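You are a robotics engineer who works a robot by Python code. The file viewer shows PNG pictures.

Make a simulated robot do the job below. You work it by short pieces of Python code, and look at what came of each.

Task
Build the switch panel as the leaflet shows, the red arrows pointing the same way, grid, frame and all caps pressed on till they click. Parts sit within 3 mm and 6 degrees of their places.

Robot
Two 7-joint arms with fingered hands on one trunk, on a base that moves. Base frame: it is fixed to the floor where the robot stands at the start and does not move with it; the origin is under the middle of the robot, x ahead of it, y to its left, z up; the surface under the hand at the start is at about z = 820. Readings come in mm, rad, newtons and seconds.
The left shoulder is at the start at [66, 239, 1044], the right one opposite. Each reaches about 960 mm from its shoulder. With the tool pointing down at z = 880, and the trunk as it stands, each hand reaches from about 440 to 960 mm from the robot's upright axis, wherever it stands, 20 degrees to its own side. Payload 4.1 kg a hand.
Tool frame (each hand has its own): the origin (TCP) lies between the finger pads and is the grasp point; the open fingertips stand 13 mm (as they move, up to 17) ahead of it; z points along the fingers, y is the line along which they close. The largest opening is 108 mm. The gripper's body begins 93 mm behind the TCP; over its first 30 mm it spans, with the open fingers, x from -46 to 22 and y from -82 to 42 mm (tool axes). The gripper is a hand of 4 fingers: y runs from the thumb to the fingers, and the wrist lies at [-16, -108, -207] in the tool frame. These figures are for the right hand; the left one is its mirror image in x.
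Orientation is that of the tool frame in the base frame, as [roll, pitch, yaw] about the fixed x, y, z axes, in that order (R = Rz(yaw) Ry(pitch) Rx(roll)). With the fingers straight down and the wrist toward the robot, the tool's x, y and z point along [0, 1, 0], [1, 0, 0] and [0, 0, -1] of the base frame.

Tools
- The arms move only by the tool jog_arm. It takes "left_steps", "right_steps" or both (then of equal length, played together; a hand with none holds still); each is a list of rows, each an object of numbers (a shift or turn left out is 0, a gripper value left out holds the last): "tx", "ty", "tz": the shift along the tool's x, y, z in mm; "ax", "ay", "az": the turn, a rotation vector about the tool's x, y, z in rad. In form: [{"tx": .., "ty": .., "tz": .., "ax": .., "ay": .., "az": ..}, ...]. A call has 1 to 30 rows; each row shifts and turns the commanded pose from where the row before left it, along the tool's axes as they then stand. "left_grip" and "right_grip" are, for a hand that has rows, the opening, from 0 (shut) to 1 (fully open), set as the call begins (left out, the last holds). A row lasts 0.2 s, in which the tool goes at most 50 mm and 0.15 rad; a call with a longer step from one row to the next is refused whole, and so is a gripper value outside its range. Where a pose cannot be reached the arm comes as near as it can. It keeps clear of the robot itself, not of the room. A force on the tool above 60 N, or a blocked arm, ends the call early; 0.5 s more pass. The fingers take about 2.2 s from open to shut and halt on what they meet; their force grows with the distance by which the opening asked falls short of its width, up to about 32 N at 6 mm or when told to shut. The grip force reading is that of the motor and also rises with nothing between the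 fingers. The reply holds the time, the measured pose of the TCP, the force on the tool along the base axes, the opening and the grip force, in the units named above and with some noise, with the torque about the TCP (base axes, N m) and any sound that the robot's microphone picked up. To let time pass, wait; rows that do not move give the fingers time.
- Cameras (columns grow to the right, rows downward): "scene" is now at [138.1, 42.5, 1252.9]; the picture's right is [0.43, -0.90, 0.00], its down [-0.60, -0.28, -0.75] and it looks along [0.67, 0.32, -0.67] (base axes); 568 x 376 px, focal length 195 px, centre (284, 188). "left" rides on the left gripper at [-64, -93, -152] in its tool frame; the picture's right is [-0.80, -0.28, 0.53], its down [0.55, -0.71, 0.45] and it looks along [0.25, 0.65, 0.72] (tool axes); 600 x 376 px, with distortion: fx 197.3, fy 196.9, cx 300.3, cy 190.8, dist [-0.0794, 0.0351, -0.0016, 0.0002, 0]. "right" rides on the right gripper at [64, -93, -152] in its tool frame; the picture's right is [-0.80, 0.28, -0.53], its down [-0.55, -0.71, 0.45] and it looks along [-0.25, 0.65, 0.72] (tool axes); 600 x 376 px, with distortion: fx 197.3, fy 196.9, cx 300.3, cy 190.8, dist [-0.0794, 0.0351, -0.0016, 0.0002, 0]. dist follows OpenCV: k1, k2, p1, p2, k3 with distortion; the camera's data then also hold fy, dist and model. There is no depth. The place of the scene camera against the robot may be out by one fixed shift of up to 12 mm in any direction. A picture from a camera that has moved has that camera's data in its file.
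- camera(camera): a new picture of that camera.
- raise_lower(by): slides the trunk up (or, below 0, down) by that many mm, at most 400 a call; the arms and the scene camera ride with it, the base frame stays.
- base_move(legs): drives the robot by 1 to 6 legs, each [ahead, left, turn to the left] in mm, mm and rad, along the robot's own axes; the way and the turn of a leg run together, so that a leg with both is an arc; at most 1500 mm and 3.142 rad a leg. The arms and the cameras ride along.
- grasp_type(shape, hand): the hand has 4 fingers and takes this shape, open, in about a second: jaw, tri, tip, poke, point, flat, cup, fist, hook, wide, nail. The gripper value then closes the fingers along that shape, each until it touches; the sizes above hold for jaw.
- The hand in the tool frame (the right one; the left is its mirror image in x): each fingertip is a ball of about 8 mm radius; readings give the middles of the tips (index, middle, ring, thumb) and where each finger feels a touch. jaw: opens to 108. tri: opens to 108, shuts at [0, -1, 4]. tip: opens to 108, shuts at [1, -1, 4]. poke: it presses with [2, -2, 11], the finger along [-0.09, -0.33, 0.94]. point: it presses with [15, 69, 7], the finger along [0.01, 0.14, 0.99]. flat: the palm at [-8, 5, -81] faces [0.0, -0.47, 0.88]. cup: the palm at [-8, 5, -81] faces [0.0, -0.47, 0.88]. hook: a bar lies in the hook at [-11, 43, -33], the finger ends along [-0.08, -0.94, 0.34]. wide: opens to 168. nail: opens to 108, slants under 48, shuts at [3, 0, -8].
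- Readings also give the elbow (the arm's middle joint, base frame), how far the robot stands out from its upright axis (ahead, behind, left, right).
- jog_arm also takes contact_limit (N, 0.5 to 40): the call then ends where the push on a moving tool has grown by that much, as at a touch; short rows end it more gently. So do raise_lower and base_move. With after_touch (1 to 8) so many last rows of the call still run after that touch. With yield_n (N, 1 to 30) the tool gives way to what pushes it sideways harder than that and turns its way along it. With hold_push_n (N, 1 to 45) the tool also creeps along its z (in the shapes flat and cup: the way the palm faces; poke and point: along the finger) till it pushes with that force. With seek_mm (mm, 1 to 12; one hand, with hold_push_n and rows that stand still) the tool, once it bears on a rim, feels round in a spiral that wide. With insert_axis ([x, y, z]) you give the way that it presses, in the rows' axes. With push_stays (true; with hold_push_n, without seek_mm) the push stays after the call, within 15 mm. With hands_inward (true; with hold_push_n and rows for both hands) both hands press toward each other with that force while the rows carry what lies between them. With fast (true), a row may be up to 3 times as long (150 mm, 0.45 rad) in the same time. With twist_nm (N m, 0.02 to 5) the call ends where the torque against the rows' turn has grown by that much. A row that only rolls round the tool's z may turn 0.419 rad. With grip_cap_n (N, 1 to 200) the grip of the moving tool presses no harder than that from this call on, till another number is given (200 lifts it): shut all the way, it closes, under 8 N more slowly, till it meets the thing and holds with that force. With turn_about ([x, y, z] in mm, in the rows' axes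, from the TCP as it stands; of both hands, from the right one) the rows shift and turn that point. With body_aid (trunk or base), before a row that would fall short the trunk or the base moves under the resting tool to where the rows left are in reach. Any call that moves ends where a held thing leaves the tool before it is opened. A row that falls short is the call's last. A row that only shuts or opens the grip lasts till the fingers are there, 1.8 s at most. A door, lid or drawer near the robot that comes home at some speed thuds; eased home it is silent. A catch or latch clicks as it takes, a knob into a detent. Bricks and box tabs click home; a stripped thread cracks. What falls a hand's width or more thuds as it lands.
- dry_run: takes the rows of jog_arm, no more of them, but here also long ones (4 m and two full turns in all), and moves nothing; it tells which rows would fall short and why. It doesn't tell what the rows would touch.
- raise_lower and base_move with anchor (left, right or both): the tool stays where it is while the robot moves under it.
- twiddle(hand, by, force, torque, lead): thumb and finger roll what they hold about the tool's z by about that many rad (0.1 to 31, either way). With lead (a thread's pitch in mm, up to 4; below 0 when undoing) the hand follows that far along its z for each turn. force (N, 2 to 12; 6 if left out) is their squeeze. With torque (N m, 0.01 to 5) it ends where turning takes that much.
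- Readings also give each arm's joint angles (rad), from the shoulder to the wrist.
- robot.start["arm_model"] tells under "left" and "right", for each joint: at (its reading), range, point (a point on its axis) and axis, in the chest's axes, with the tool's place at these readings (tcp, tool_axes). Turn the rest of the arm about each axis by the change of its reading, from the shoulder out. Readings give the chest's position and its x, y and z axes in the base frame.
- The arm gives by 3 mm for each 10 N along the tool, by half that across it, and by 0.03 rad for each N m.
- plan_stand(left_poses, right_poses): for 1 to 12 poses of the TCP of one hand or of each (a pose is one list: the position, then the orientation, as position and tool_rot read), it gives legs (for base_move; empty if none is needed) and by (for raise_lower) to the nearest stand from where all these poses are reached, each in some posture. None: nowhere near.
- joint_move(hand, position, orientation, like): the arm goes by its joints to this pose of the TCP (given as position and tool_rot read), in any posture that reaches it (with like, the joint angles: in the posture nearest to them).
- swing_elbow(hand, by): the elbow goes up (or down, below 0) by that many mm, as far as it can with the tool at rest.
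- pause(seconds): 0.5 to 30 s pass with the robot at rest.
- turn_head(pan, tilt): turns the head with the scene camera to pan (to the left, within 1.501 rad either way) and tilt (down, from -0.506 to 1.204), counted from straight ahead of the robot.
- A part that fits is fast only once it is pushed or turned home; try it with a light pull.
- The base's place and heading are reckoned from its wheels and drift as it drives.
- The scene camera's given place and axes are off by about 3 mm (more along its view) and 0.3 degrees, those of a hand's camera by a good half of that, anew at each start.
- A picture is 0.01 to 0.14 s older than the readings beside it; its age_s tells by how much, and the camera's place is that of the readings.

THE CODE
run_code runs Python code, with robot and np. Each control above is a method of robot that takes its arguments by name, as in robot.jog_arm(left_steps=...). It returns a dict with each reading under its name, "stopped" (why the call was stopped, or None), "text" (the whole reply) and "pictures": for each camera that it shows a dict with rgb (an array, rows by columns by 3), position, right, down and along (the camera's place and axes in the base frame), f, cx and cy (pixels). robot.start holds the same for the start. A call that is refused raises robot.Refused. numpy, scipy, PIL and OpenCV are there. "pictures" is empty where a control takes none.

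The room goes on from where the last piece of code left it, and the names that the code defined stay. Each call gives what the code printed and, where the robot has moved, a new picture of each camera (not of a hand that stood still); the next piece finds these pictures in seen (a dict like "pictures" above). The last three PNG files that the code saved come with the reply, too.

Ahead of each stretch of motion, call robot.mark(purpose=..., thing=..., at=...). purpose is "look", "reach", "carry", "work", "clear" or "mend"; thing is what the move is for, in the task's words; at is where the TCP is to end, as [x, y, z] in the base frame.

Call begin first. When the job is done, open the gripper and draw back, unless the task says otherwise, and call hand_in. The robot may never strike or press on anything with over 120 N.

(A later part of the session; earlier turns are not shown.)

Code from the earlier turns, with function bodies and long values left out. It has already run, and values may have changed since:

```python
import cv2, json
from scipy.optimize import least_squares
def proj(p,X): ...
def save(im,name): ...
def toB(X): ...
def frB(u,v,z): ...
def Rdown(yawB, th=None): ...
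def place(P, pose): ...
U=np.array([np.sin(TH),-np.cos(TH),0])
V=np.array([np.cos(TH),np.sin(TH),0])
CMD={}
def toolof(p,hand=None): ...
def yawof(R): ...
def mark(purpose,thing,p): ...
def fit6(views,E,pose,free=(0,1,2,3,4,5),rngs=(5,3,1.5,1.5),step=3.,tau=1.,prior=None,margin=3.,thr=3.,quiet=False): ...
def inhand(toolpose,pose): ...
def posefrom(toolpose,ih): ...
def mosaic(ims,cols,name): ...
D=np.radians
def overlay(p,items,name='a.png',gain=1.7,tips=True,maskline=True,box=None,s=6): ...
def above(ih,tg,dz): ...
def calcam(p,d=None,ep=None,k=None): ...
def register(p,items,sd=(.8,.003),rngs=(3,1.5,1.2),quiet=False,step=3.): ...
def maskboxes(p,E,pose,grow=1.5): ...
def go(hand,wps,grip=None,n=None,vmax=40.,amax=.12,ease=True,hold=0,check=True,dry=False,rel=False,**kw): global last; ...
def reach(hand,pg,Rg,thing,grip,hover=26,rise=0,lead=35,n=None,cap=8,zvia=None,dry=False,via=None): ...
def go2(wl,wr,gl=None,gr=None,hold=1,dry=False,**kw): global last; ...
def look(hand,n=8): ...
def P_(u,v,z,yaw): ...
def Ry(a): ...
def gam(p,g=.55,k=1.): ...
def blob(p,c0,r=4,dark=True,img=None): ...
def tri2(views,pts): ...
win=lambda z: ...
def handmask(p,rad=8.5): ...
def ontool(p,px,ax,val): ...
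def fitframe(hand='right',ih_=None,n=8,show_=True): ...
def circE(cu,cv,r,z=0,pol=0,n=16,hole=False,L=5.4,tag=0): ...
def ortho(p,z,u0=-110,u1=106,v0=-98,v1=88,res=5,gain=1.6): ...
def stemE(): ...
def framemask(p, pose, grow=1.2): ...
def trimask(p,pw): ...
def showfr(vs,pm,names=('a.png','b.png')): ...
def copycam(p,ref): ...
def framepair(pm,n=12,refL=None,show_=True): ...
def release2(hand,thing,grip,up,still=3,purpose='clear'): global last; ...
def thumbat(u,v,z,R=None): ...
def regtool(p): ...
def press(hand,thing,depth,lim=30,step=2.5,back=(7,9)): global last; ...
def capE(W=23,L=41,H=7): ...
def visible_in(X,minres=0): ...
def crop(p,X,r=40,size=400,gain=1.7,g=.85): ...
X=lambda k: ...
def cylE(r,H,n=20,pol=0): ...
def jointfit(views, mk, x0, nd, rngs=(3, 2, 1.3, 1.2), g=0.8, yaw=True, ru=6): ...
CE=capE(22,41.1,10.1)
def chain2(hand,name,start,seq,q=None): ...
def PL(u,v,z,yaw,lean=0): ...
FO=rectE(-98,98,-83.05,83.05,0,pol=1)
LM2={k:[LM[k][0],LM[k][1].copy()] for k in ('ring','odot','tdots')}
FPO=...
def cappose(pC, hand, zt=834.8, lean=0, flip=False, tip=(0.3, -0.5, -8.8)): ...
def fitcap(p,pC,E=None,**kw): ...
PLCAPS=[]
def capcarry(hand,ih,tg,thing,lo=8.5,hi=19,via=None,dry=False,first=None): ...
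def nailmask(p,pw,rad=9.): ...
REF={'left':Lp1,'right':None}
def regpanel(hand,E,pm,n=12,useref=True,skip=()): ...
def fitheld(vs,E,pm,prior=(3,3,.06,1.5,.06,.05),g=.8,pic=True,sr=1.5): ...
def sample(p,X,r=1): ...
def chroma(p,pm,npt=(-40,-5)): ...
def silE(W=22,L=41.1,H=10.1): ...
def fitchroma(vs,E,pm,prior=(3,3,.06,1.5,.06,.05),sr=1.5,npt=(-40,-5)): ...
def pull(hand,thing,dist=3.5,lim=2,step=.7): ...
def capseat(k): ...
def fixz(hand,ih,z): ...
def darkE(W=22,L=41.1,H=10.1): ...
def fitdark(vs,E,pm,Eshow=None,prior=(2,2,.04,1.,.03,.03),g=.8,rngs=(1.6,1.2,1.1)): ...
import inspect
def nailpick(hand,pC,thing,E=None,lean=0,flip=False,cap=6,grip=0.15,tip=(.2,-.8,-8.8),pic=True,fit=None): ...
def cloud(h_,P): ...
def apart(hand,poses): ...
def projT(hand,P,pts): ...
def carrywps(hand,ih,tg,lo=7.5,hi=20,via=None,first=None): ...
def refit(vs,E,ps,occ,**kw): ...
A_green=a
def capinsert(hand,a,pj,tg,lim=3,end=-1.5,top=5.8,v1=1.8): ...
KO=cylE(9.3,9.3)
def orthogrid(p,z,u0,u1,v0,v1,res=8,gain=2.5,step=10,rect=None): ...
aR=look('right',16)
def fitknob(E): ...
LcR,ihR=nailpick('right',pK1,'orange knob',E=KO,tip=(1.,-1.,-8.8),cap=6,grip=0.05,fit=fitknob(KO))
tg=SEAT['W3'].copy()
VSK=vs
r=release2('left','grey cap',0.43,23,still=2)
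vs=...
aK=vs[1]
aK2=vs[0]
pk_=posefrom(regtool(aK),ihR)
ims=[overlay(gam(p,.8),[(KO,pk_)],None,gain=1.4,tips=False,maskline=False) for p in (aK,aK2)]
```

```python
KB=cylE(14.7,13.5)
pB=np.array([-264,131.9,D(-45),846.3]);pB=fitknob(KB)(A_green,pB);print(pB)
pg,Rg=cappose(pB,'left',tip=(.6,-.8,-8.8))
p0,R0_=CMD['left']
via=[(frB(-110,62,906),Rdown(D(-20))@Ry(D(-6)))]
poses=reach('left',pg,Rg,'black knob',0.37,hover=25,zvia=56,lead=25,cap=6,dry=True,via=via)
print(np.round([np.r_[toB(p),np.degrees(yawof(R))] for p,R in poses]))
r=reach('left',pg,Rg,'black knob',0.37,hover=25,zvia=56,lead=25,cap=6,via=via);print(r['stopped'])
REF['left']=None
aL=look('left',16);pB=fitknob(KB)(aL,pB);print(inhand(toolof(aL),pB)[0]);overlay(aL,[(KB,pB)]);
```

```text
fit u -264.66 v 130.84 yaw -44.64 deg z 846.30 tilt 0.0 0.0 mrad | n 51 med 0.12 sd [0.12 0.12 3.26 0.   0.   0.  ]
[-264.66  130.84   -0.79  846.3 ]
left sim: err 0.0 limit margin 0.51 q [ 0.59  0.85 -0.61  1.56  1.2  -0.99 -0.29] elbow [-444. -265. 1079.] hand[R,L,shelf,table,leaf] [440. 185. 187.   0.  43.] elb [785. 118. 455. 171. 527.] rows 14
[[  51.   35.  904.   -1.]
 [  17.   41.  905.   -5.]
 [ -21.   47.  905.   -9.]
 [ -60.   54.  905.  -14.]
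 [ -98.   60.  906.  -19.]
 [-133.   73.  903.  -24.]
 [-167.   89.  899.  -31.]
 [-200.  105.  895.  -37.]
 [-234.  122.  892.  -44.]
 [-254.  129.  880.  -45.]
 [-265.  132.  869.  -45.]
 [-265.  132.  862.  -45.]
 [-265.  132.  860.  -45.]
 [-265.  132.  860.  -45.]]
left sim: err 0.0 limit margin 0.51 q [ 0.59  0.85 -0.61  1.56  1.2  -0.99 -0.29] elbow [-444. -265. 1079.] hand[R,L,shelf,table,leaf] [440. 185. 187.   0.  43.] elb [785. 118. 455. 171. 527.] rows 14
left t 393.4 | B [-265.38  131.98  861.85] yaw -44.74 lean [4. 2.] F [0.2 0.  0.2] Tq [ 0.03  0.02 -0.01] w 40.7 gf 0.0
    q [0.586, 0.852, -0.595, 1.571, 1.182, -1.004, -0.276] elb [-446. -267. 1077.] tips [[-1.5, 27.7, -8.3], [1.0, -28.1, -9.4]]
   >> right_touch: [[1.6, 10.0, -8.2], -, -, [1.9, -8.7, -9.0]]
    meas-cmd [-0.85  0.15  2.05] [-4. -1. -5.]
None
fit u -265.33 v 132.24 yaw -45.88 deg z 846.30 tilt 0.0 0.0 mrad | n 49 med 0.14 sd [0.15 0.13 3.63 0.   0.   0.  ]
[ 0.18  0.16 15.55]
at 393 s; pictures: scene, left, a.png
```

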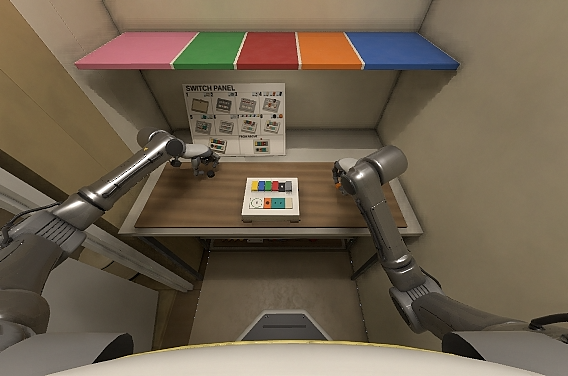

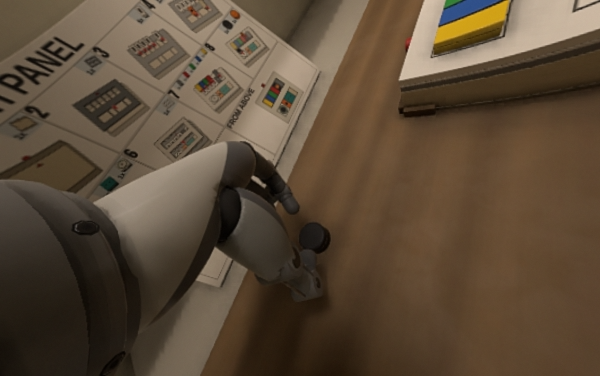

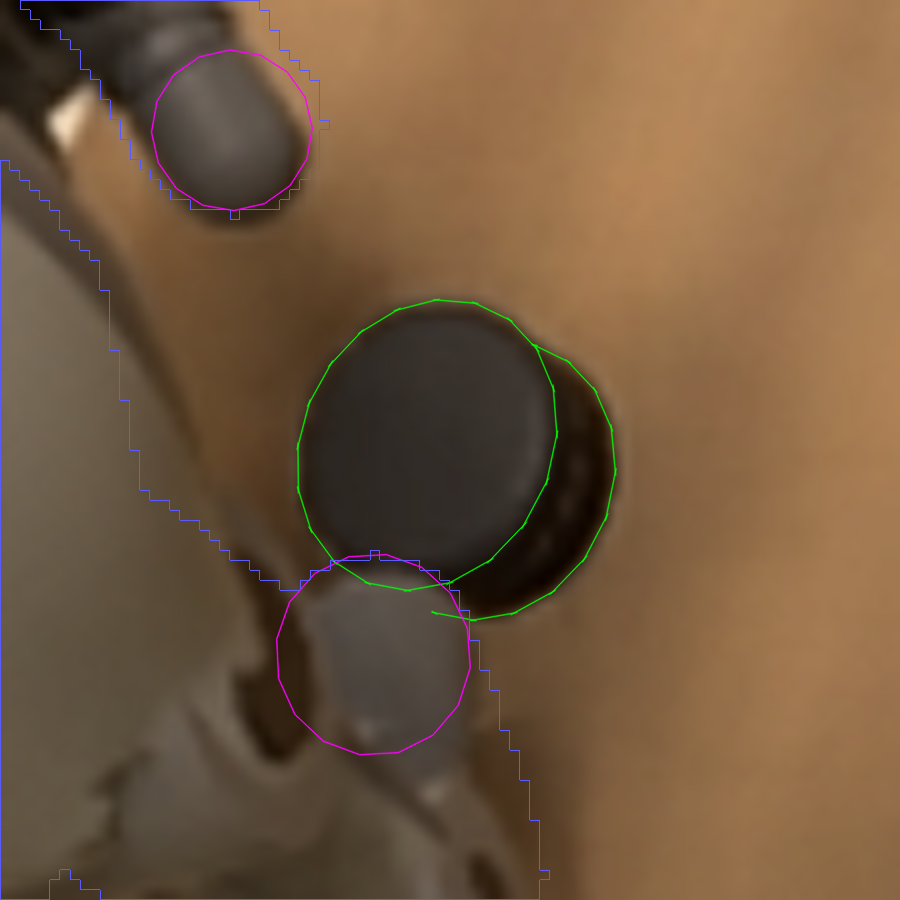

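```python
b=look('right',20);b['occ']=[];m0=b['mask'];b['mask']=m0.copy()
for E_,ps in PLCAPS: b['mask']|=maskboxes(b,E_,ps,2.5)
if REF['right'] is not None: copycam(b,REF['right'])
register(b,[(FO,FPO)]+[(E_,ps) for k,(E_,ps) in LM2.items()],rngs=(2,1.5,1.2),step=2,sd=(1.,.003));b['mask']=m0;b['occ']=list(PLCAPS);REF['right']=b;BR=b
ims=[orthogrid(b,z,10,60,0,60,res=12,gain=1.5,step=5) for z in (876.5,882.5)]
save(np.hstack(ims),'b.png')
LcL,ihL=nailpick('left',pB,'black knob',E=KB,tip=(.6,-1.,-8.8),cap=6,grip=0.1,fit=fitknob(KB))
```

```text
reg right [-2.   -0.4  -1.03] [-0.95  0.15 -0.21] n 250 med 0.05
left t 395.9 | B [-264.34  134.25  833.41] yaw -45.38 lean [-4.  1.] F [ 0.5 -0.3  1.5] Tq [ 0.06 -0.08 -0.04] w 40.3 gf 0.0
    q [0.578, 0.819, -0.614, 1.511, 1.176, -0.967, -0.326] elb [-437. -266. 1066.] tips [[-0.5, 27.7, -7.9], [1.0, -28.1, -9.4]]
   >> left_touch: [[-4.2, 24.3, 1.7], -, -, -]
   >> right_touch: [[2.0, 10.5, -8.5], -, -, [1.3, -9.3, -9.5]]
   >> stopped in row 10 (left hand): the force on the tool changed by as much as was asked; the commanded pose now lies on the row's line, as far along as the tool got
fit u -264.61 v 132.76 yaw -44.71 deg z 846.30 tilt 0.0 0.0 mrad | n 41 med 0.14 sd [0.15 0.13 3.63 0.   0.   0.  ]
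before closing [ -0.82  -1.27 -12.89]
left t 398.3 | B [-263.94  134.38  833.36] yaw -45.32 lean [-4.  1.] F [0.8 0.8 3.9] Tq [ 0.01 -0.04  0.02] w 25.3 gf 6.0
    q [0.578, 0.817, -0.614, 1.511, 1.173, -0.967, -0.325] elb [-437. -266. 1066.] tips [[-1.9, 19.4, -7.6], [-0.3, -20.5, -9.5]]
   >> left_mean force: [0.63, 0.19, 2.73]
   >> left_touch: [[-3.2, 15.9, -4.9], -, -, [0.1, -14.7, -8.0]]
   >> right_touch: [[1.8, 10.2, -8.4], -, -, [2.2, -9.0, -8.5]]
fit u -264.35 v 132.60 yaw -45.24 deg z 846.30 tilt 0.0 0.0 mrad | n 23 med 0.16 sd [0.23 0.17 4.15 0.   0.   0.  ]
in hand [ -0.93  -1.57 -12.94]
at 398 s; pictures: scene, left, b.png, a.png
```

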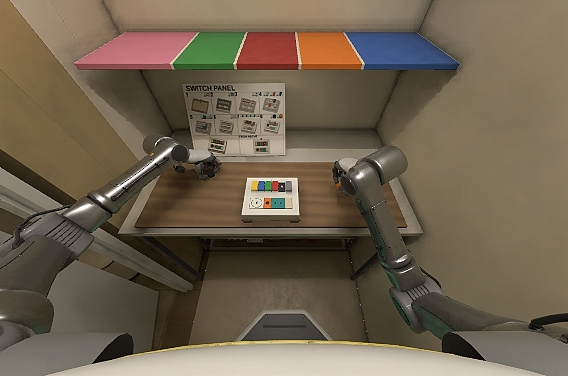

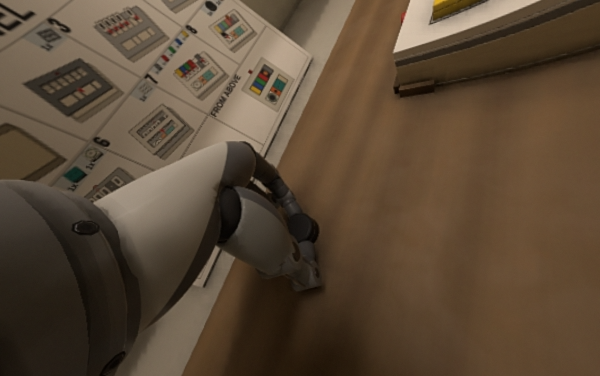

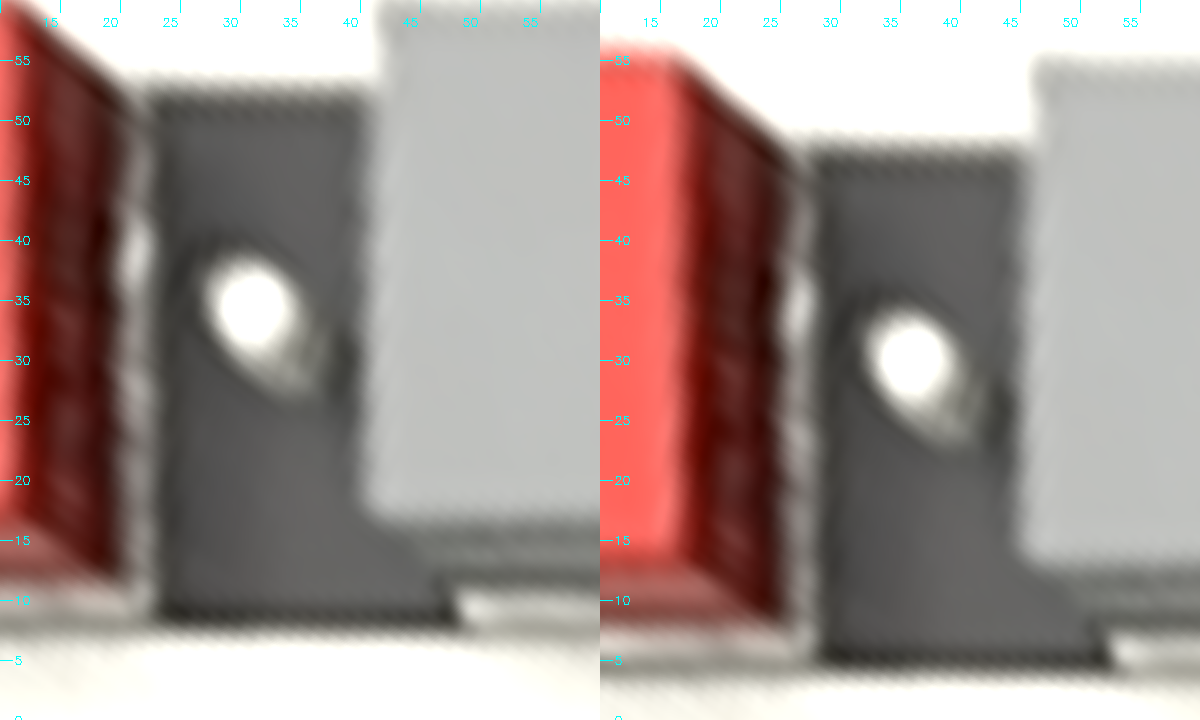

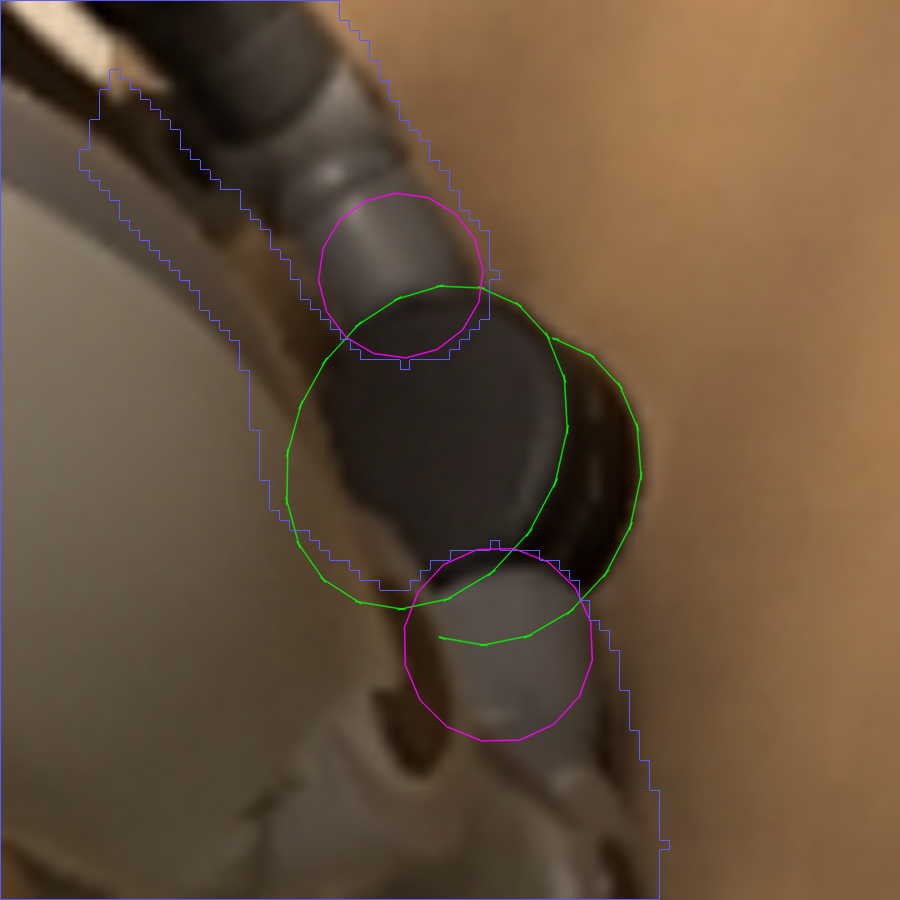

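```python
from scipy.spatial import ConvexHull
from scipy.ndimage import map_coordinates
def knobpts(R,H,c,n=48):
    t=np.arange(n)*2*np.pi/n;prof=[(R,-H+.4),(R-.4,-H)]+[(R-c+c*np.cos(a),-c+c*np.sin(a)) for a in np.linspace(0,np.pi/2,5)]
    return np.vstack([np.c_[r*np.cos(t),r*np.sin(t),np.full(n,z)] for r,z in prof])
def hullof(q,ps,dims):
    a=proj(q,place(knobpts(*dims),ps));h=ConvexHull(a);return a[h.vertices],h.equations
def edgepts(p,img,ps,dims,rng,ok,n=72):
    q=calcam(p);V_,eq=hullof(q,ps,dims);Pc=np.vstack([V_,V_[:1]]);s=np.r_[0,np.cumsum(np.linalg.norm(np.diff(Pc,axis=0),axis=1))];out=[]
    for t in np.linspace(0,s[-1],n,endpoint=False):
        P=np.array([np.interp(t,s,Pc[:,k]) for k in (0,1)]);nr=eq[np.argmax(eq[:,:2]@P+eq[:,2]),:2]
        ts=np.arange(-rng-1.5,rng+1.51,.1);L=P+ts[:,None]*nr;g=map_coordinates(img,L[:,::-1].T,order=3,mode='nearest');dg=-np.gradient(g,.1)
        dg=np.convolve(dg,np.ones(7)/7,'same');m=np.abs(ts)<=rng;i=np.argmax(np.where(m,dg,-1e9))
        if not(m[i-1] and m[i+1]): continue
        ci=np.array([map_coordinates(p['rgbf'][...,k],(L[i]-1.6*nr)[::-1,None],order=1)[0] for k in range(3)]);co=np.array([map_coordinates(p['rgbf'][...,k],(L[i]+2.2*nr)[::-1,None],order=1)[0] for k in range(3)])
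        if ok(p,L[i],ci,co,dg[i]): out.append(L[i])
    return np.array(out).reshape(-1,2)
def fitsil(views,poses,x0,dimsf,imgf,oks,prior,rngs=(3,2,1.5)):
    # poses(x,i): pose of the knob for view i; dimsf(x): its measures
    x=np.array(x0,float);prior=np.array(prior,float);ims=[imgf(p) for p in views];qs=[calcam(p) for p in views]
    for rg in rngs:
        EP=[edgepts(p,im,poses(x,i),dimsf(x),rg,oks[i]) for i,(p,im) in enumerate(zip(views,ims))]
        def f(y,raw=False):
            r=[]
            for i,(q,e) in enumerate(zip(qs,EP)):
                if len(e): eq=hullof(q,poses(y,i),dimsf(y))[1];r.append((e@eq[:,:2].T+eq[:,2]).max(1))
            r=np.concatenate(r)
            if raw: return r
            r=r/.25;return np.r_[r/(1+(r/1.5)**2)**.35*.5,(y-x0)/prior]
        s_=least_squares(f,x,x_scale=prior,diff_step=None);x=s_.x
    r=f(x,True);print('sil',np.round(x,3),'n',[len(e) for e in EP],'med %.2f'%np.median(np.abs(r)),'sd',np.round(np.sqrt(np.diag(np.linalg.inv(s_.jac.T@s_.jac))),3))
    return x,EP
def showsil(views,pss,dims,EP,name='a.png',gain=1.4,extra=None):
    out=[]
    for p,ps,e in zip(views,pss,EP):
        q=calcam(p);V_,_=hullof(q,ps,dims);c=(V_.min(0)+V_.max(0))/2;r=max(np.ptp(V_,axis=0).max()*.5+12,22);s=620/(2*r)
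        M=np.array([[s,0,-(c[0]-r)*s],[0,s,-(c[1]-r)*s]]);im=np.clip(cv2.warpAffine(255*(p['rgbf']/255).clip(0)**.8*gain,M,(620,620),flags=cv2.INTER_CUBIC),0,255).astype(np.uint8)
        T=lambda P:np.round(P@M[:,:2].T+M[:,2]).astype(np.int32)
        cv2.polylines(im,[T(V_)],True,(0,255,0),1)
        for P in T(e): cv2.circle(im,tuple(int(v) for v in P),2,(0,0,255),-1)
        if extra is not None: cv2.polylines(im,[T(proj(q,extra))],True,(255,0,255),1)
        out.append(im)
    mosaic(out,min(len(out),3),name)
oimg=lambda p:(p['rgbf']@np.array([1.,0,-1.6])).astype(float)
def okbrown(p,P,ci,co,g): return g>5 and ci[2]<.35*ci[0] and 0.33*co[0]<co[2]<.68*co[0]
def okfar(p,P,ci,co,g): return g>5 and ci[2]<.4*ci[0] and co[2]>.33*co[0]
views=[aK,aK2,VSK[0],aR]
def poses_(x,i):
    if i==3: return np.array([x[8],x[9],0,832.8+x[6],0,0])
    return np.array([x[0],x[1],0,x[2],x[3],x[4]])
x0=[234.5,-1.9,928.5,0,0,9.3,9.3,2.,452.5,0]
x,EP=fitsil(views,poses_,x0,lambda x:(x[5],x[6],x[7]),oimg,[okbrown]*4,[3,3,3,.1,.1,1,1.5,1,3,3])
showsil(views,[poses_(x,i) for i in range(4)],(x[5],x[6],x[7]),EP)
print(inhand(regtool(aK),poses_(x,0)))
```

```text
sil [234.68  -0.99 927.78   0.06   0.01   9.03  10.79   2.71 451.85  -0.14] n [37, 59, 57, 63] med 0.20 sd [0.25 0.12 0.58 0.02 0.02 0.12 0.69 0.76 0.19 0.16]
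(array([ 0.92,  0.37, -8.97]), array([[-0.97, -0.25,  0.06],
       [-0.25,  0.97, -0.  ],
       [-0.06, -0.02, -1.  ]]))
at 398 s; pictures: a.png
```

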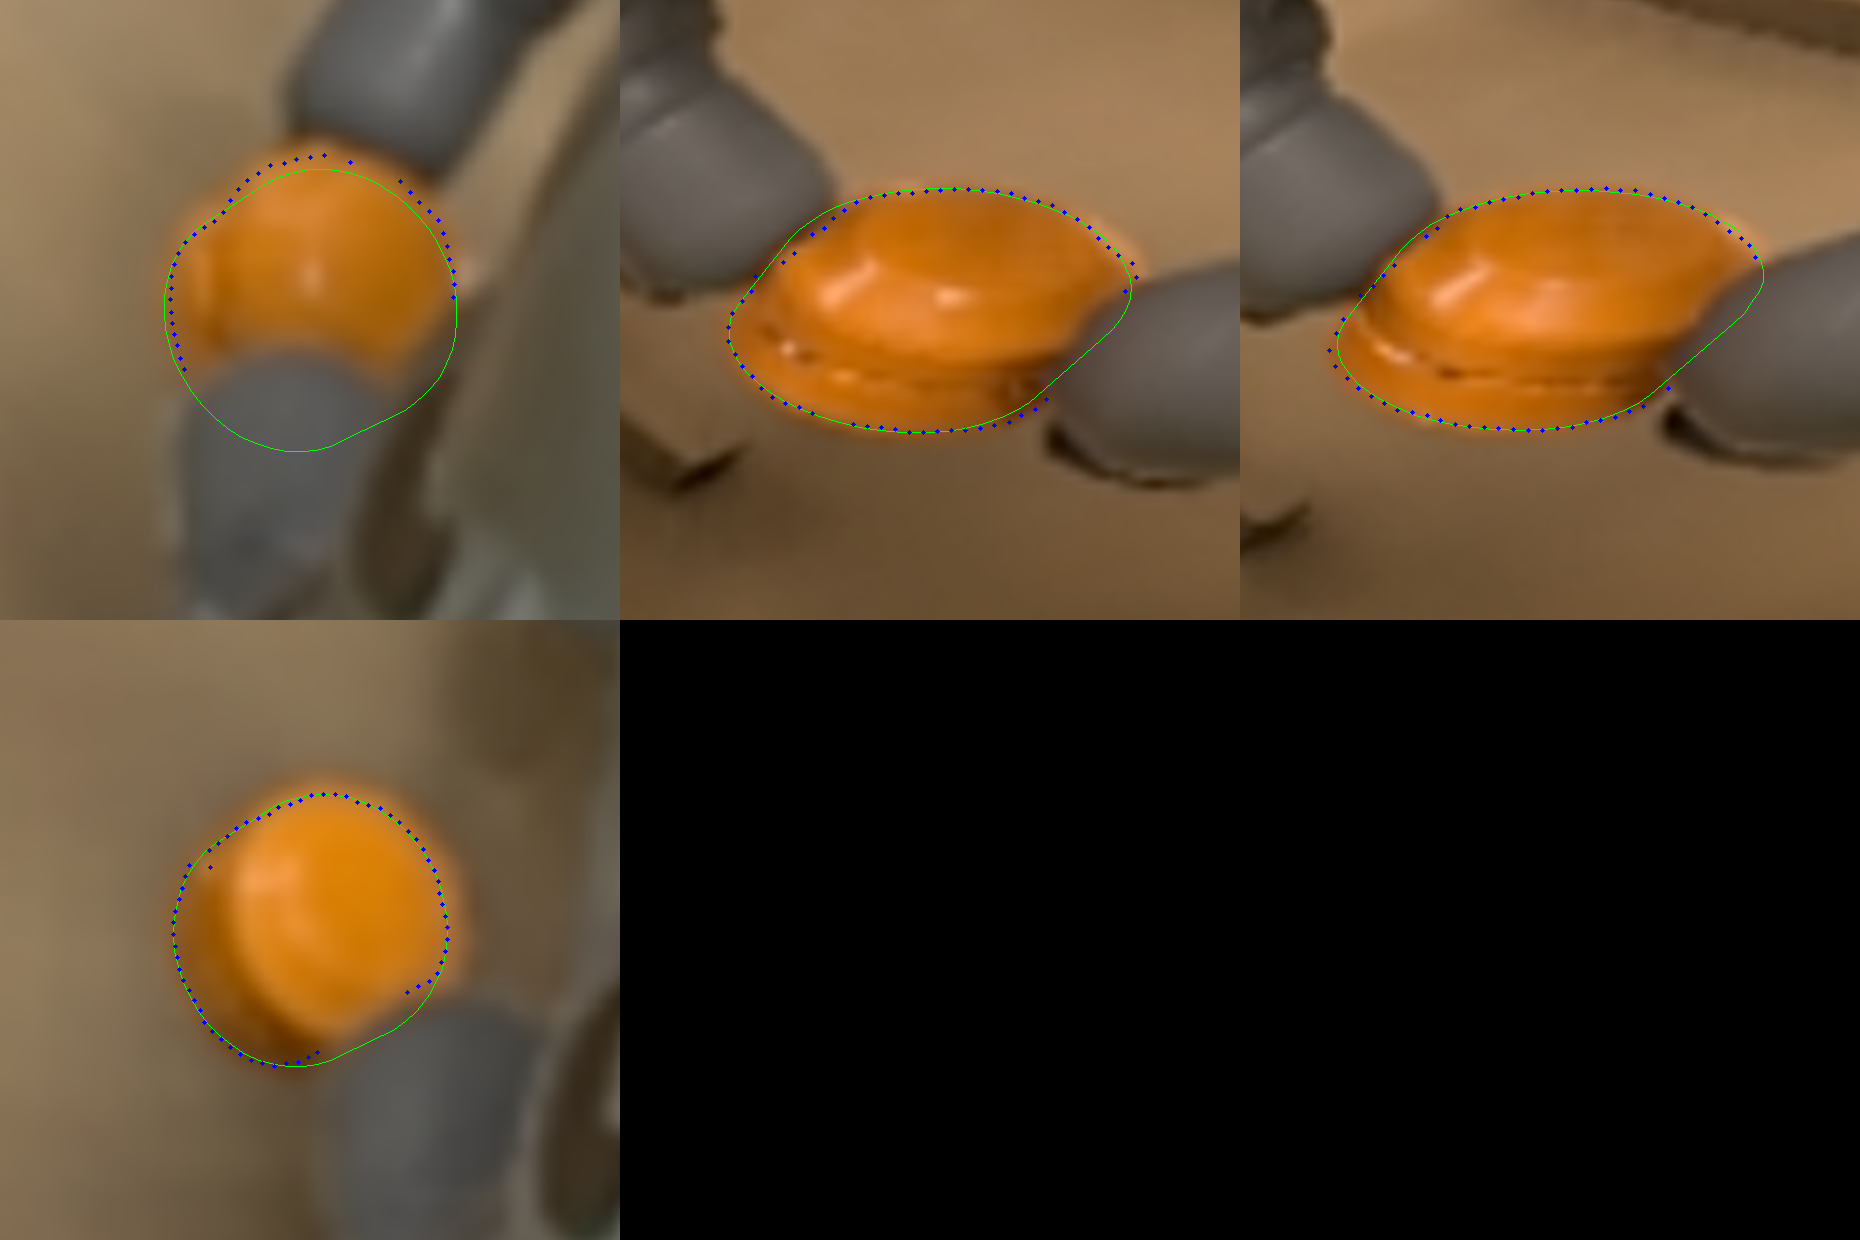

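```python
DO=(9.05,10.4,2.4)
ihO=(np.array([.9,.4,-9.2]),inhand(P_(0,0,900,0),np.array([0,0,0,900.]))[1]);print(ihO)
tgO=np.array([35.3,31.0,0,887.9])
pr,Rr=CMD['right'];h1=above(ihO,tgO,26);h2=above(ihO,tgO,10.5)
wr=[(h1[0]+24*U+[0,0,2],h1[1]),(h1[0],h1[1],16),(h2[0],h2[1],5)]
pl,Rl=CMD['left']
for WL in [P_(-190,-25,925,-45),P_(-170,-30,915,-45),P_(-160,-40,910,-45),P_(-160,-40,910,-55),P_(-150,-40,905,-50)]:
    wl=[(pl+[0,0,16],Rl,8),(pl+[0,0,60]+10*U-18*V,Rl,22),WL]
    print(toB(WL[0]).round(),projT('left',WL,[frB(35,31,892),frB(-52,-40,882),frB(96,78,876),frB(96,-88,876),frB(-100,-88,876),frB(-100,78,876)]).tolist())
    go2(wl,wr,dry=True)
```

```text
(array([ 0.9,  0.4, -9.2]), array([[-1., -0.,  0.],
       [ 0.,  1.,  0.],
       [ 0.,  0., -1.]]))
[-190.  -25.  925.] [[338.0, 95.0], [370.0, 140.0], [329.0, 83.0], [431.0, 56.0], [403.0, 178.0], [290.0, 171.0]]
left sim: err 0.0 limit margin 0.27 q [ 0.34  0.99 -0.55  2.25  0.92 -1.14  0.2 ] elbow [-493. -352. 1074.] hand[R,L,shelf,table,leaf] [657. 186. 183.   0.  29.] elb [976. 119. 459. 245. 576.] rows 12
right sim: err 0.0 limit margin 0.31 q [ 0.41 -0.09 -0.63  1.76 -0.26 -1.63  0.7 ] elbow [ 224. -318.  931.] hand[R,L,shelf,table,leaf] [254. 486. 203.  12. 157.] elb [183. 770. 557. 197. 550.] rows 12
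hands apart 99
[-170.  -30.  915.] [[329.0, 99.0], [359.0, 149.0], [321.0, 86.0], [424.0, 60.0], [393.0, 190.0], [279.0, 178.0]]
left sim: err 0.0 limit margin 0.26 q [ 0.34  0.94 -0.59  2.25  0.86 -1.16  0.23] elbow [-481. -348. 1059.] hand[R,L,shelf,table,leaf] [637. 186. 187.   0.  29.] elb [976. 119. 459. 245. 576.] rows 12
right sim: err 0.0 limit margin 0.31 q [ 0.41 -0.09 -0.63  1.76 -0.26 -1.63  0.7 ] elbow [ 224. -318.  931.] hand[R,L,shelf,table,leaf] [254. 486. 203.  12. 157.] elb [183. 770. 557. 197. 550.] rows 12
hands apart 79
[-160.  -40.  910.] [[320.0, 103.0], [348.0, 153.0], [314.0, 89.0], [414.0, 64.0], [379.0, 196.0], [270.0, 182.0]]
left sim: err 0.0 limit margin 0.24 q [ 0.33  0.92 -0.6   2.28  0.81 -1.17  0.26] elbow [-477. -352. 1052.] hand[R,L,shelf,table,leaf] [627. 186. 187.   0.  29.] elb [976. 119. 459. 245. 576.] rows 12
right sim: err 0.0 limit margin 0.31 q [ 0.41 -0.09 -0.63  1.76 -0.26 -1.63  0.7 ] elbow [ 224. -318.  931.] hand[R,L,shelf,table,leaf] [254. 486. 203.  12. 157.] elb [183. 770. 557. 197. 550.] rows 12
hands apart 65
[-160.  -40.  910.] [[300.0, 113.0], [334.0, 154.0], [292.0, 103.0], [380.0, 70.0], [370.0, 188.0], [260.0, 194.0]]
left sim: err 0.0 limit margin 0.27 q [ 0.36  0.96 -0.6   2.24  0.98 -1.13  0.06] elbow [-484. -343. 1067.] hand[R,L,shelf,table,leaf] [622. 186. 187.   0.  29.] elb [976. 119. 459. 245. 576.] rows 12
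right sim: err 0.0 limit margin 0.31 q [ 0.41 -0.09 -0.63  1.76 -0.26 -1.63  0.7 ] elbow [ 224. -318.  931.] hand[R,L,shelf,table,leaf] [254. 486. 203.  12. 157.] elb [183. 770. 557. 197. 550.] rows 12
hands apart 61
[-150.  -40.  905.] [[306.0, 110.0], [337.0, 158.0], [299.0, 98.0], [395.0, 68.0], [372.0, 198.0], [260.0, 192.0]]
left sim: err 0.0 limit margin 0.26 q [ 0.35  0.91 -0.62  2.26  0.87 -1.15  0.17] elbow [-474. -344. 1053.] hand[R,L,shelf,table,leaf] [614. 186. 188.   0.  29.] elb [976. 119. 459. 245. 576.] rows 12
right sim: err 0.0 limit margin 0.31 q [ 0.41 -0.09 -0.63  1.76 -0.26 -1.63  0.7 ] elbow [ 224. -318.  931.] hand[R,L,shelf,table,leaf] [254. 486. 203.  12. 157.] elb [183. 770. 557. 197. 550.] rows 12
hands apart 54
at 398 s; pictures: none, as the robot has not moved
```

```python
WL=P_(-168,-32,914,-38)
wl=[(pl+[0,0,16],Rl,8),(pl+[0,0,60]+10*U-18*V,Rl,22),WL]
go2(wl,wr,dry=True)
mark('carry','orange knob',above(ihO,tgO,0)[0])
r=go2(wl,wr);print(r['stopped'])
REF['left']=None;REF['right']=None
if not r['stopped']:
    vs,pm=regpanel('right',KO,lambda a:posefrom(toolof(a),ihO),n=16); pm=posefrom(regtool(vs[0]),ihO);print('pred',pm,'tg',tgO)
    def okany(p,P,ci,co,g): return g>5 and ci[2]<.4*ci[0] and ci[1]>.35*ci[0]
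    x,EP=fitsil(vs,lambda x,i:np.array([x[0],x[1],0,x[2],x[3],x[4]]),[pm[0],pm[1],pm[3],0,0],lambda x:DO,oimg,[okany]*2,[2,2,2,.05,.05],rngs=(2,1.5,1.2))
    showsil(vs,[np.array([x[0],x[1],0,x[2],x[3],x[4]])]*2,DO,EP)
```

```text
left sim: err 0.0 limit margin 0.23 q [ 0.32  0.9  -0.59  2.28  0.73 -1.21  0.37] elbow [-473. -354. 1047.] hand[R,L,shelf,table,leaf] [640. 186. 187.   0.  29.] elb [976. 119. 459. 245. 576.] rows 12
right sim: err 0.0 limit margin 0.31 q [ 0.41 -0.09 -0.63  1.76 -0.26 -1.63  0.7 ] elbow [ 224. -318.  931.] hand[R,L,shelf,table,leaf] [254. 486. 203.  12. 157.] elb [183. 770. 557. 197. 550.] rows 12
hands apart 80
left sim: err 0.0 limit margin 0.23 q [ 0.32  0.9  -0.59  2.28  0.73 -1.21  0.37] elbow [-473. -354. 1047.] hand[R,L,shelf,table,leaf] [640. 186. 187.   0.  29.] elb [976. 119. 459. 245. 576.] rows 12
right sim: err 0.0 limit margin 0.31 q [ 0.41 -0.09 -0.63  1.76 -0.26 -1.63  0.7 ] elbow [ 224. -318.  931.] hand[R,L,shelf,table,leaf] [254. 486. 203.  12. 157.] elb [183. 770. 557. 197. 550.] rows 12
hands apart 80
left t 401.6 | B [-168.07  -34.08  913.71] yaw -38.18 lean [ 1. -1.] F [ 0.2 -0.1  0.5] Tq [-0.    0.02  0.  ] w 25.0 gf 5.9
    q [0.311, 0.897, -0.592, 2.285, 0.723, -1.215, 0.374] elb [-474. -354. 1040.] tips [[-1.9, 19.4, -7.6], [0.3, -19.7, -10.8]]
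   >> left_touch: [[-1.6, 14.3, -8.2], -, -, [0.5, -15.2, -7.3]]
   >> right_touch: [[1.6, 9.7, -8.3], -, -, [2.5, -8.1, -9.1]]
    meas-cmd [-0.07 -2.08 -0.29] [ 0. -1.  3.]
right t 401.6 | B [ 36.18  30.49 889.33] yaw 0.31 lean [-1. -5.] F [ 0.1  0.2 -0.9] Tq [-0.01  0.   -0.02] w 15.1 gf 5.4
    q [0.586, 0.208, -0.906, 1.841, 0.033, -1.674, 1.077] elb [ 318. -251.  965.] tips [[2.2, 14.9, -7.9], [1.0, -14.8, -9.0]]
   >> left_touch: [[-1.6, 14.3, -8.2], -, -, [0.5, -15.2, -7.3]]
   >> right_touch: [[1.6, 9.7, -8.3], -, -, [2.5, -8.1, -9.1]]
    meas-cmd [-0.02 -0.11  0.13] [ 5.  1. -5.]
None
reg right [ 0.08  2.6  -0.22] [-1.9  -1.32  1.14] n 294 med 0.07
reg left [ 1.23  0.14 -0.27] [-0.81  0.09  0.77] n 393 med 0.09
pred [ 36.69  28.62   0.   897.32  -0.    -0.01] tg [ 35.3  31.    0.  887.9]
sil [ 35.31  27.61 899.75   0.     0.01] n [42, 45] med 0.24 sd [0.27 0.32 0.38 0.02 0.03]
at 402 s; pictures: scene, right, left, a.png
```

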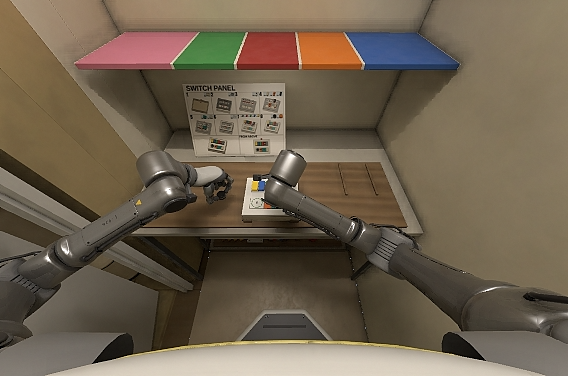

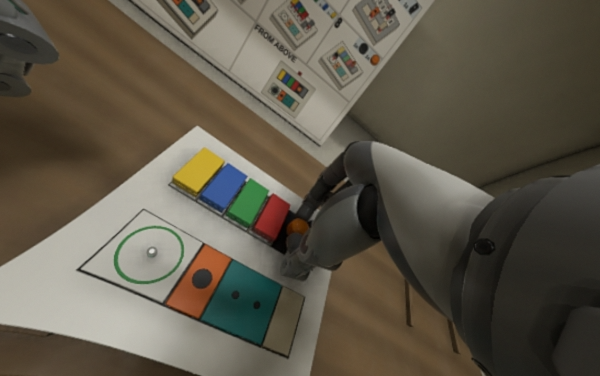

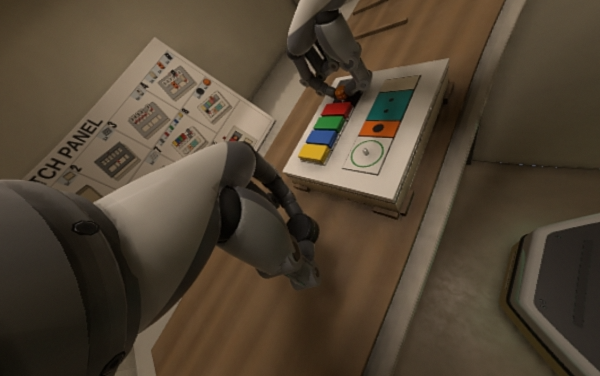

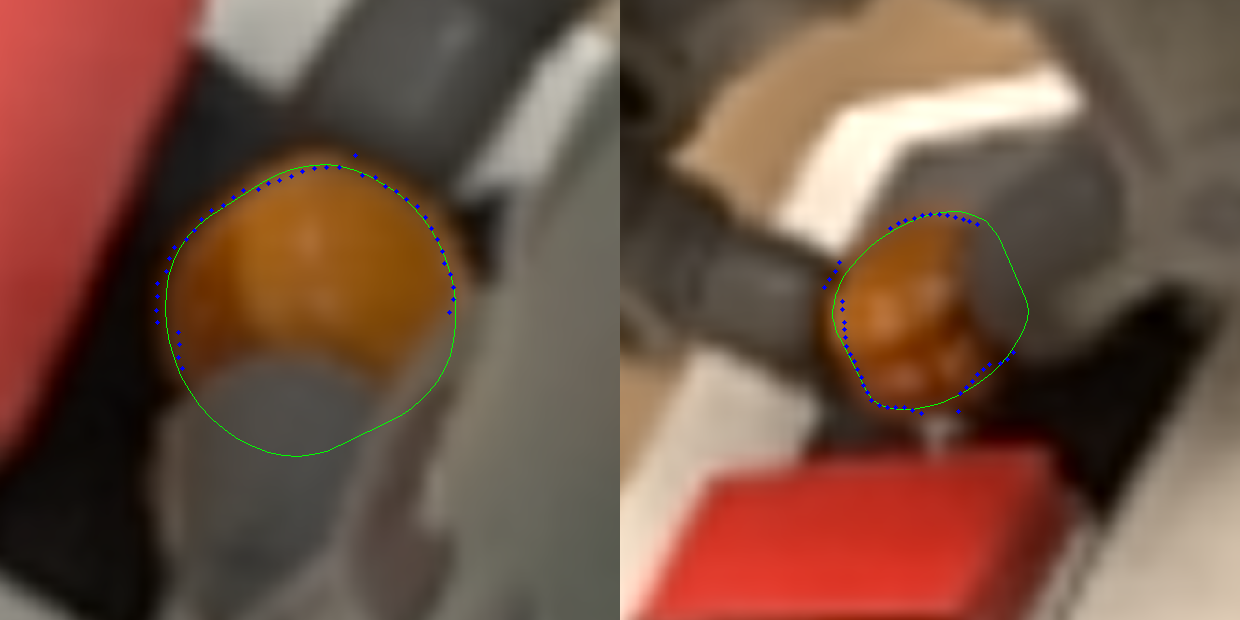

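```python
def zoomov(p,cen,r,polys,size=760,gain=1.6,g=.7):
    q=calcam(p);c=proj(q,cen[None])[0];s=size/(2*r);M=np.array([[s,0,-(c[0]-r)*s],[0,s,-(c[1]-r)*s]])
    im=np.clip(cv2.warpAffine((255*(p['rgbf']/255).clip(0)**g*gain).astype(np.float32),M,(size,size),flags=cv2.INTER_CUBIC),0,255).astype(np.uint8)
    T=lambda P:np.round(P@M[:,:2].T+M[:,2]).astype(np.int32)
    for kind,X,col in polys:
        if kind=='hull': a=proj(q,X);cv2.polylines(im,[T(a[ConvexHull(a).vertices])],True,col,1)
        else: cv2.polylines(im,[T(proj(q,X))],True,col,1)
    return im
def rect3(ps,z=0): return place(np.array([[-11,-20.55,z],[11,-20.55,z],[11,20.55,z],[-11,20.55,z]]),ps)
def circ3z(u,v,z,r): t=np.arange(32)*np.pi/16;return np.array([frB(u+r*np.cos(a),v+r*np.sin(a),z) for a in t])
pA=np.array([x[0],x[1],0,x[2],0,0]);pP=np.r_[pm[:4],0,0]
polys=[('l',rect3(PLCAPS[0][1]),(0,255,255)),('l',rect3(PLCAPS[4][1]),(0,255,255)),('l',rect3(PLCAPS[3][1]),(0,255,255)),('l',circ3z(35.3,31,881.5,3),(255,0,255)),('hull',place(knobpts(*DO),pA),(0,255,0)),('hull',place(knobpts(*DO),pP),(60,60,255))]
mosaic([zoomov(p,frB(33,30,888),r_,polys,gain=1.3) for p,r_ in zip(vs,(45,32))],2,'a.png')
print(toB(regtool(vs[0])[0]),toB(toolof(vs[0])[0]),inhand(regtool(vs[0]),pA)[0])
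```

```text
[ 37.57  28.15 888.13] [ 36.18  30.49 889.33] [  2.28  -0.62 -11.62]
at 402 s; pictures: a.png
```

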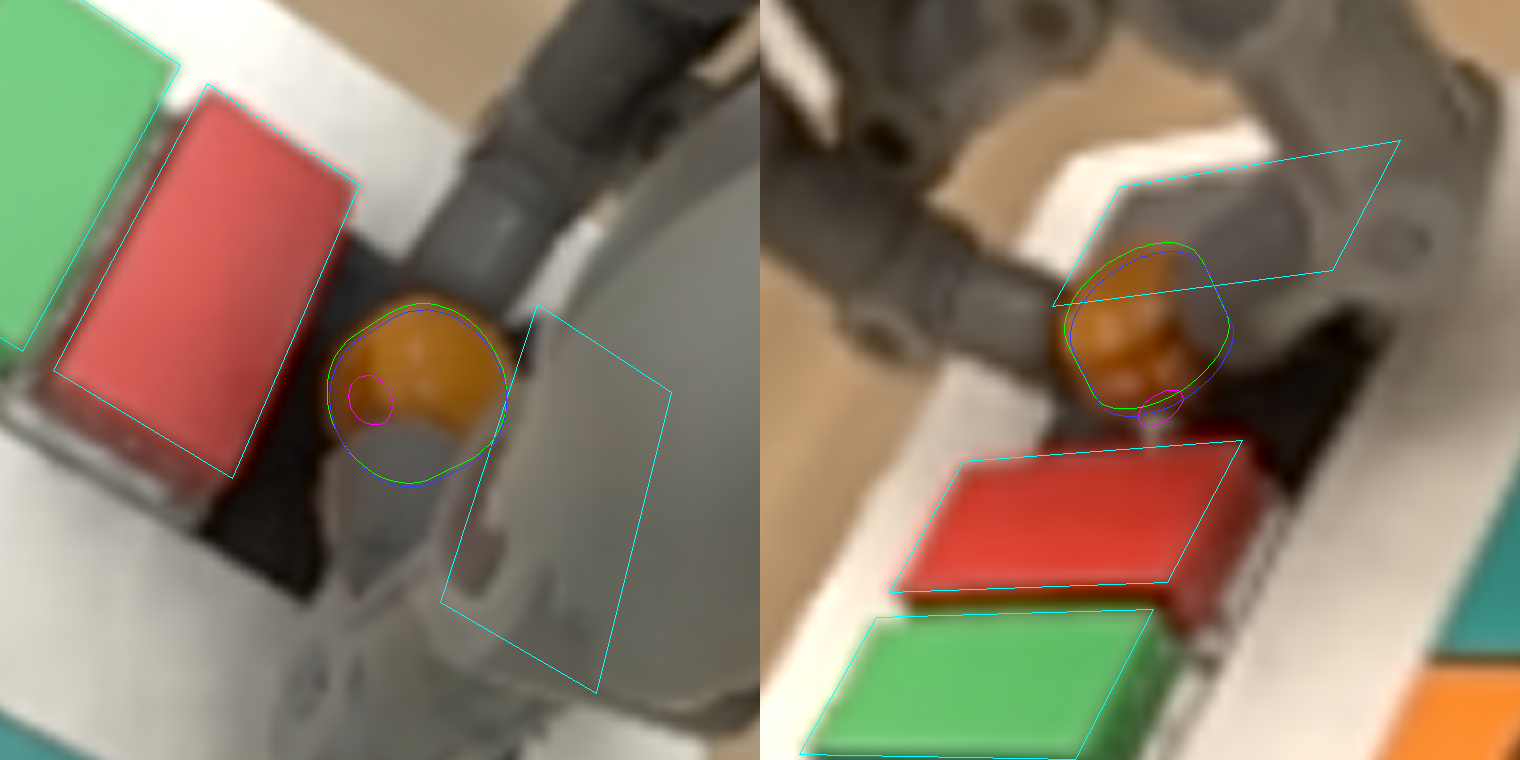

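```python
DO=(9.3,10.8,2.4);tgO[3]=888.3
pj_=np.array([35.5,27.8,0,899.3,0,0]);ihO2=inhand(regtool(vs[0]),pj_);print(ihO2[0])
ih_=inhand(toolof(vs[0]),pj_);w1=above(ih_,tgO,6.3)
mark('carry','orange knob',above(ih_,tgO,0)[0])
r=go('right',[(w1[0],w1[1],2.)],ease=False,rel=True,check=False,contact_limit=3,hold=1);print(r['stopped'])
vs,pm=regpanel('right',KO,lambda a:posefrom(toolof(a),ihO2),n=16); pm=posefrom(regtool(vs[0]),ihO2);print('pred',pm,'tg',tgO)
x,EP=fitsil(vs,lambda x,i:np.array([x[0],x[1],0,x[2],x[3],x[4]]),[pm[0],pm[1],pm[3],0,0],lambda x:DO,oimg,[okany]*2,[2,2,2,.05,.05],rngs=(1.5,1.2))
pA=np.array([x[0],x[1],0,x[2],0,0]);pP=np.r_[pm[:4],0,0]
polys=polys[:4]+[('hull',place(knobpts(*DO),pA),(0,255,0)),('hull',place(knobpts(*DO),pP),(60,60,255))]
mosaic([zoomov(p,frB(33,30,888),r_,polys,gain=1.3) for p,r_ in zip(vs,(35,25))],2,'a.png')
```

```text
[  2.1   -0.43 -11.17]
right t 402.6 | B [ 36.81  33.23 883.4 ] yaw 0.32 lean [ 0. -7.] F [-0.1  0.1 -0.5] Tq [-0.03  0.02  0.  ] w 15.1 gf 5.9
    q [0.586, 0.206, -0.908, 1.824, 0.031, -1.656, 1.079] elb [ 318. -251.  965.] tips [[2.2, 14.9, -7.9], [1.0, -14.8, -9.0]]
   >> left_touch: [[-0.9, 14.0, -7.9], -, -, [-0.1, -14.0, -7.7]]
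   >> right_touch: [[2.2, 9.4, -8.8], -, -, [1.5, -9.4, -8.9]]
    meas-cmd [ 0.79 -0.59 -1.11] [ 7. -0. -6.]
None
reg right [-0.65  1.46 -1.45] [-0.84 -2.33  2.14] n 277 med 0.08
reg left [ 1.21  0.13 -0.28] [-0.8   0.15  0.7 ] n 391 med 0.10
pred [ 34.34  30.45   0.   894.32  -0.    -0.  ] tg [ 35.3  31.    0.  888.3]
sil [ 34.81  30.01 894.53   0.     0.04] n [35, 25] med 0.18 sd [0.32 0.45 0.6  0.04 0.03]
at 403 s; pictures: scene, right, a.png
```

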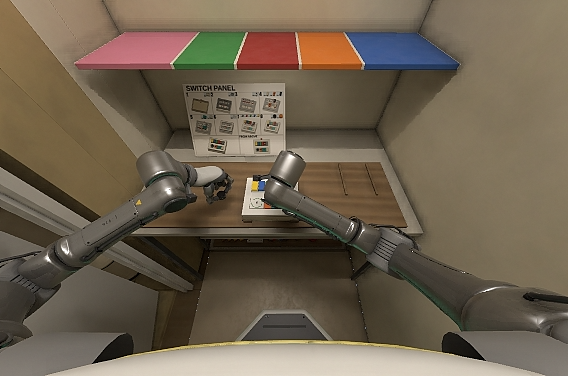

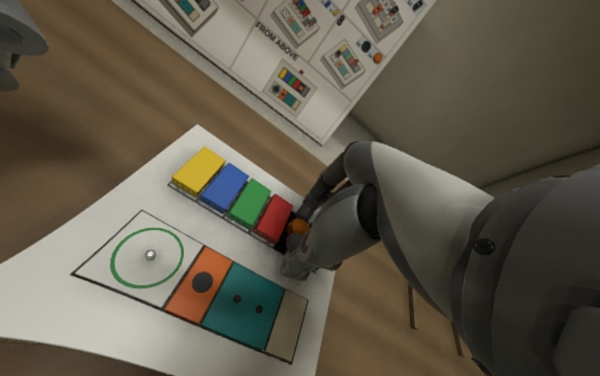

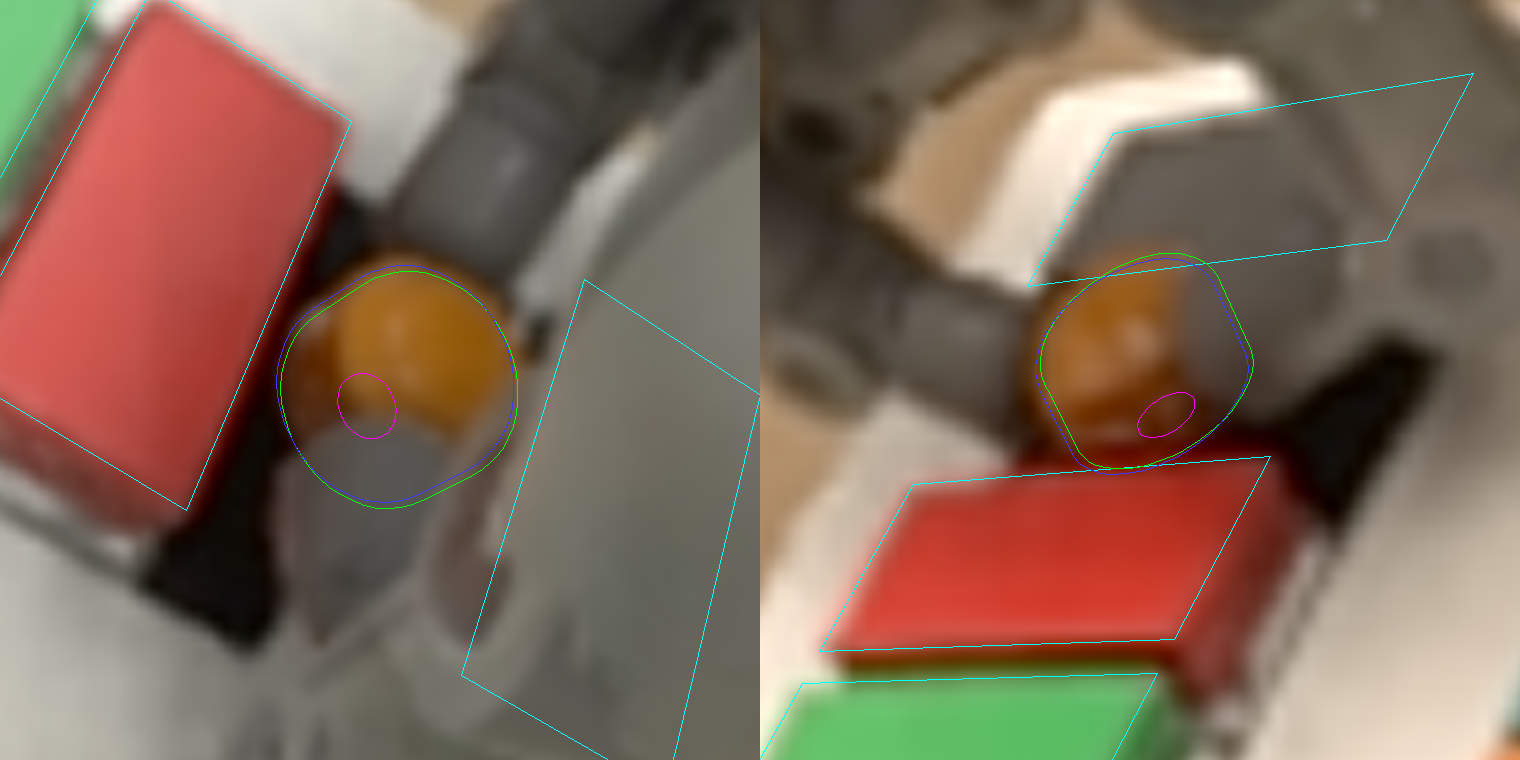

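```python
VSO=vs
pj_=np.array([34.7,30.5,0,894.5,0,0])
mark('work','orange knob',above(ihO2,tgO,0)[0])
ih=capinsert('right',vs[0],pj_,tgO,lim=5,end=-4.5,top=4.6,v1=.7)
```

```text
right t 404.9 | B [ 36.09  34.12 877.5 ] yaw 0.25 lean [-0. -2.] F [-0.3  0.1  0.4] Tq [0.02 0.02 0.  ] w 15.3 gf 6.3
    q [0.579, 0.206, -0.911, 1.812, 0.024, -1.639, 1.079] elb [ 317. -253.  962.] tips [[2.1, 14.1, -8.5], [1.0, -16.2, -8.6]]
   >> left_touch: [[-1.3, 13.4, -8.5], -, -, [-0.5, -14.9, -7.3]]
   >> right_touch: [[3.1, 10.2, -7.5], -, -, [1.1, -9.5, -8.2]]
   >> heard: snap
   >> stopped in row 9 (right hand): the force on the tool changed by as much as was asked; the commanded pose now lies on the row's line, as far along as the tool got
at 405 s; pictures: scene, right
```

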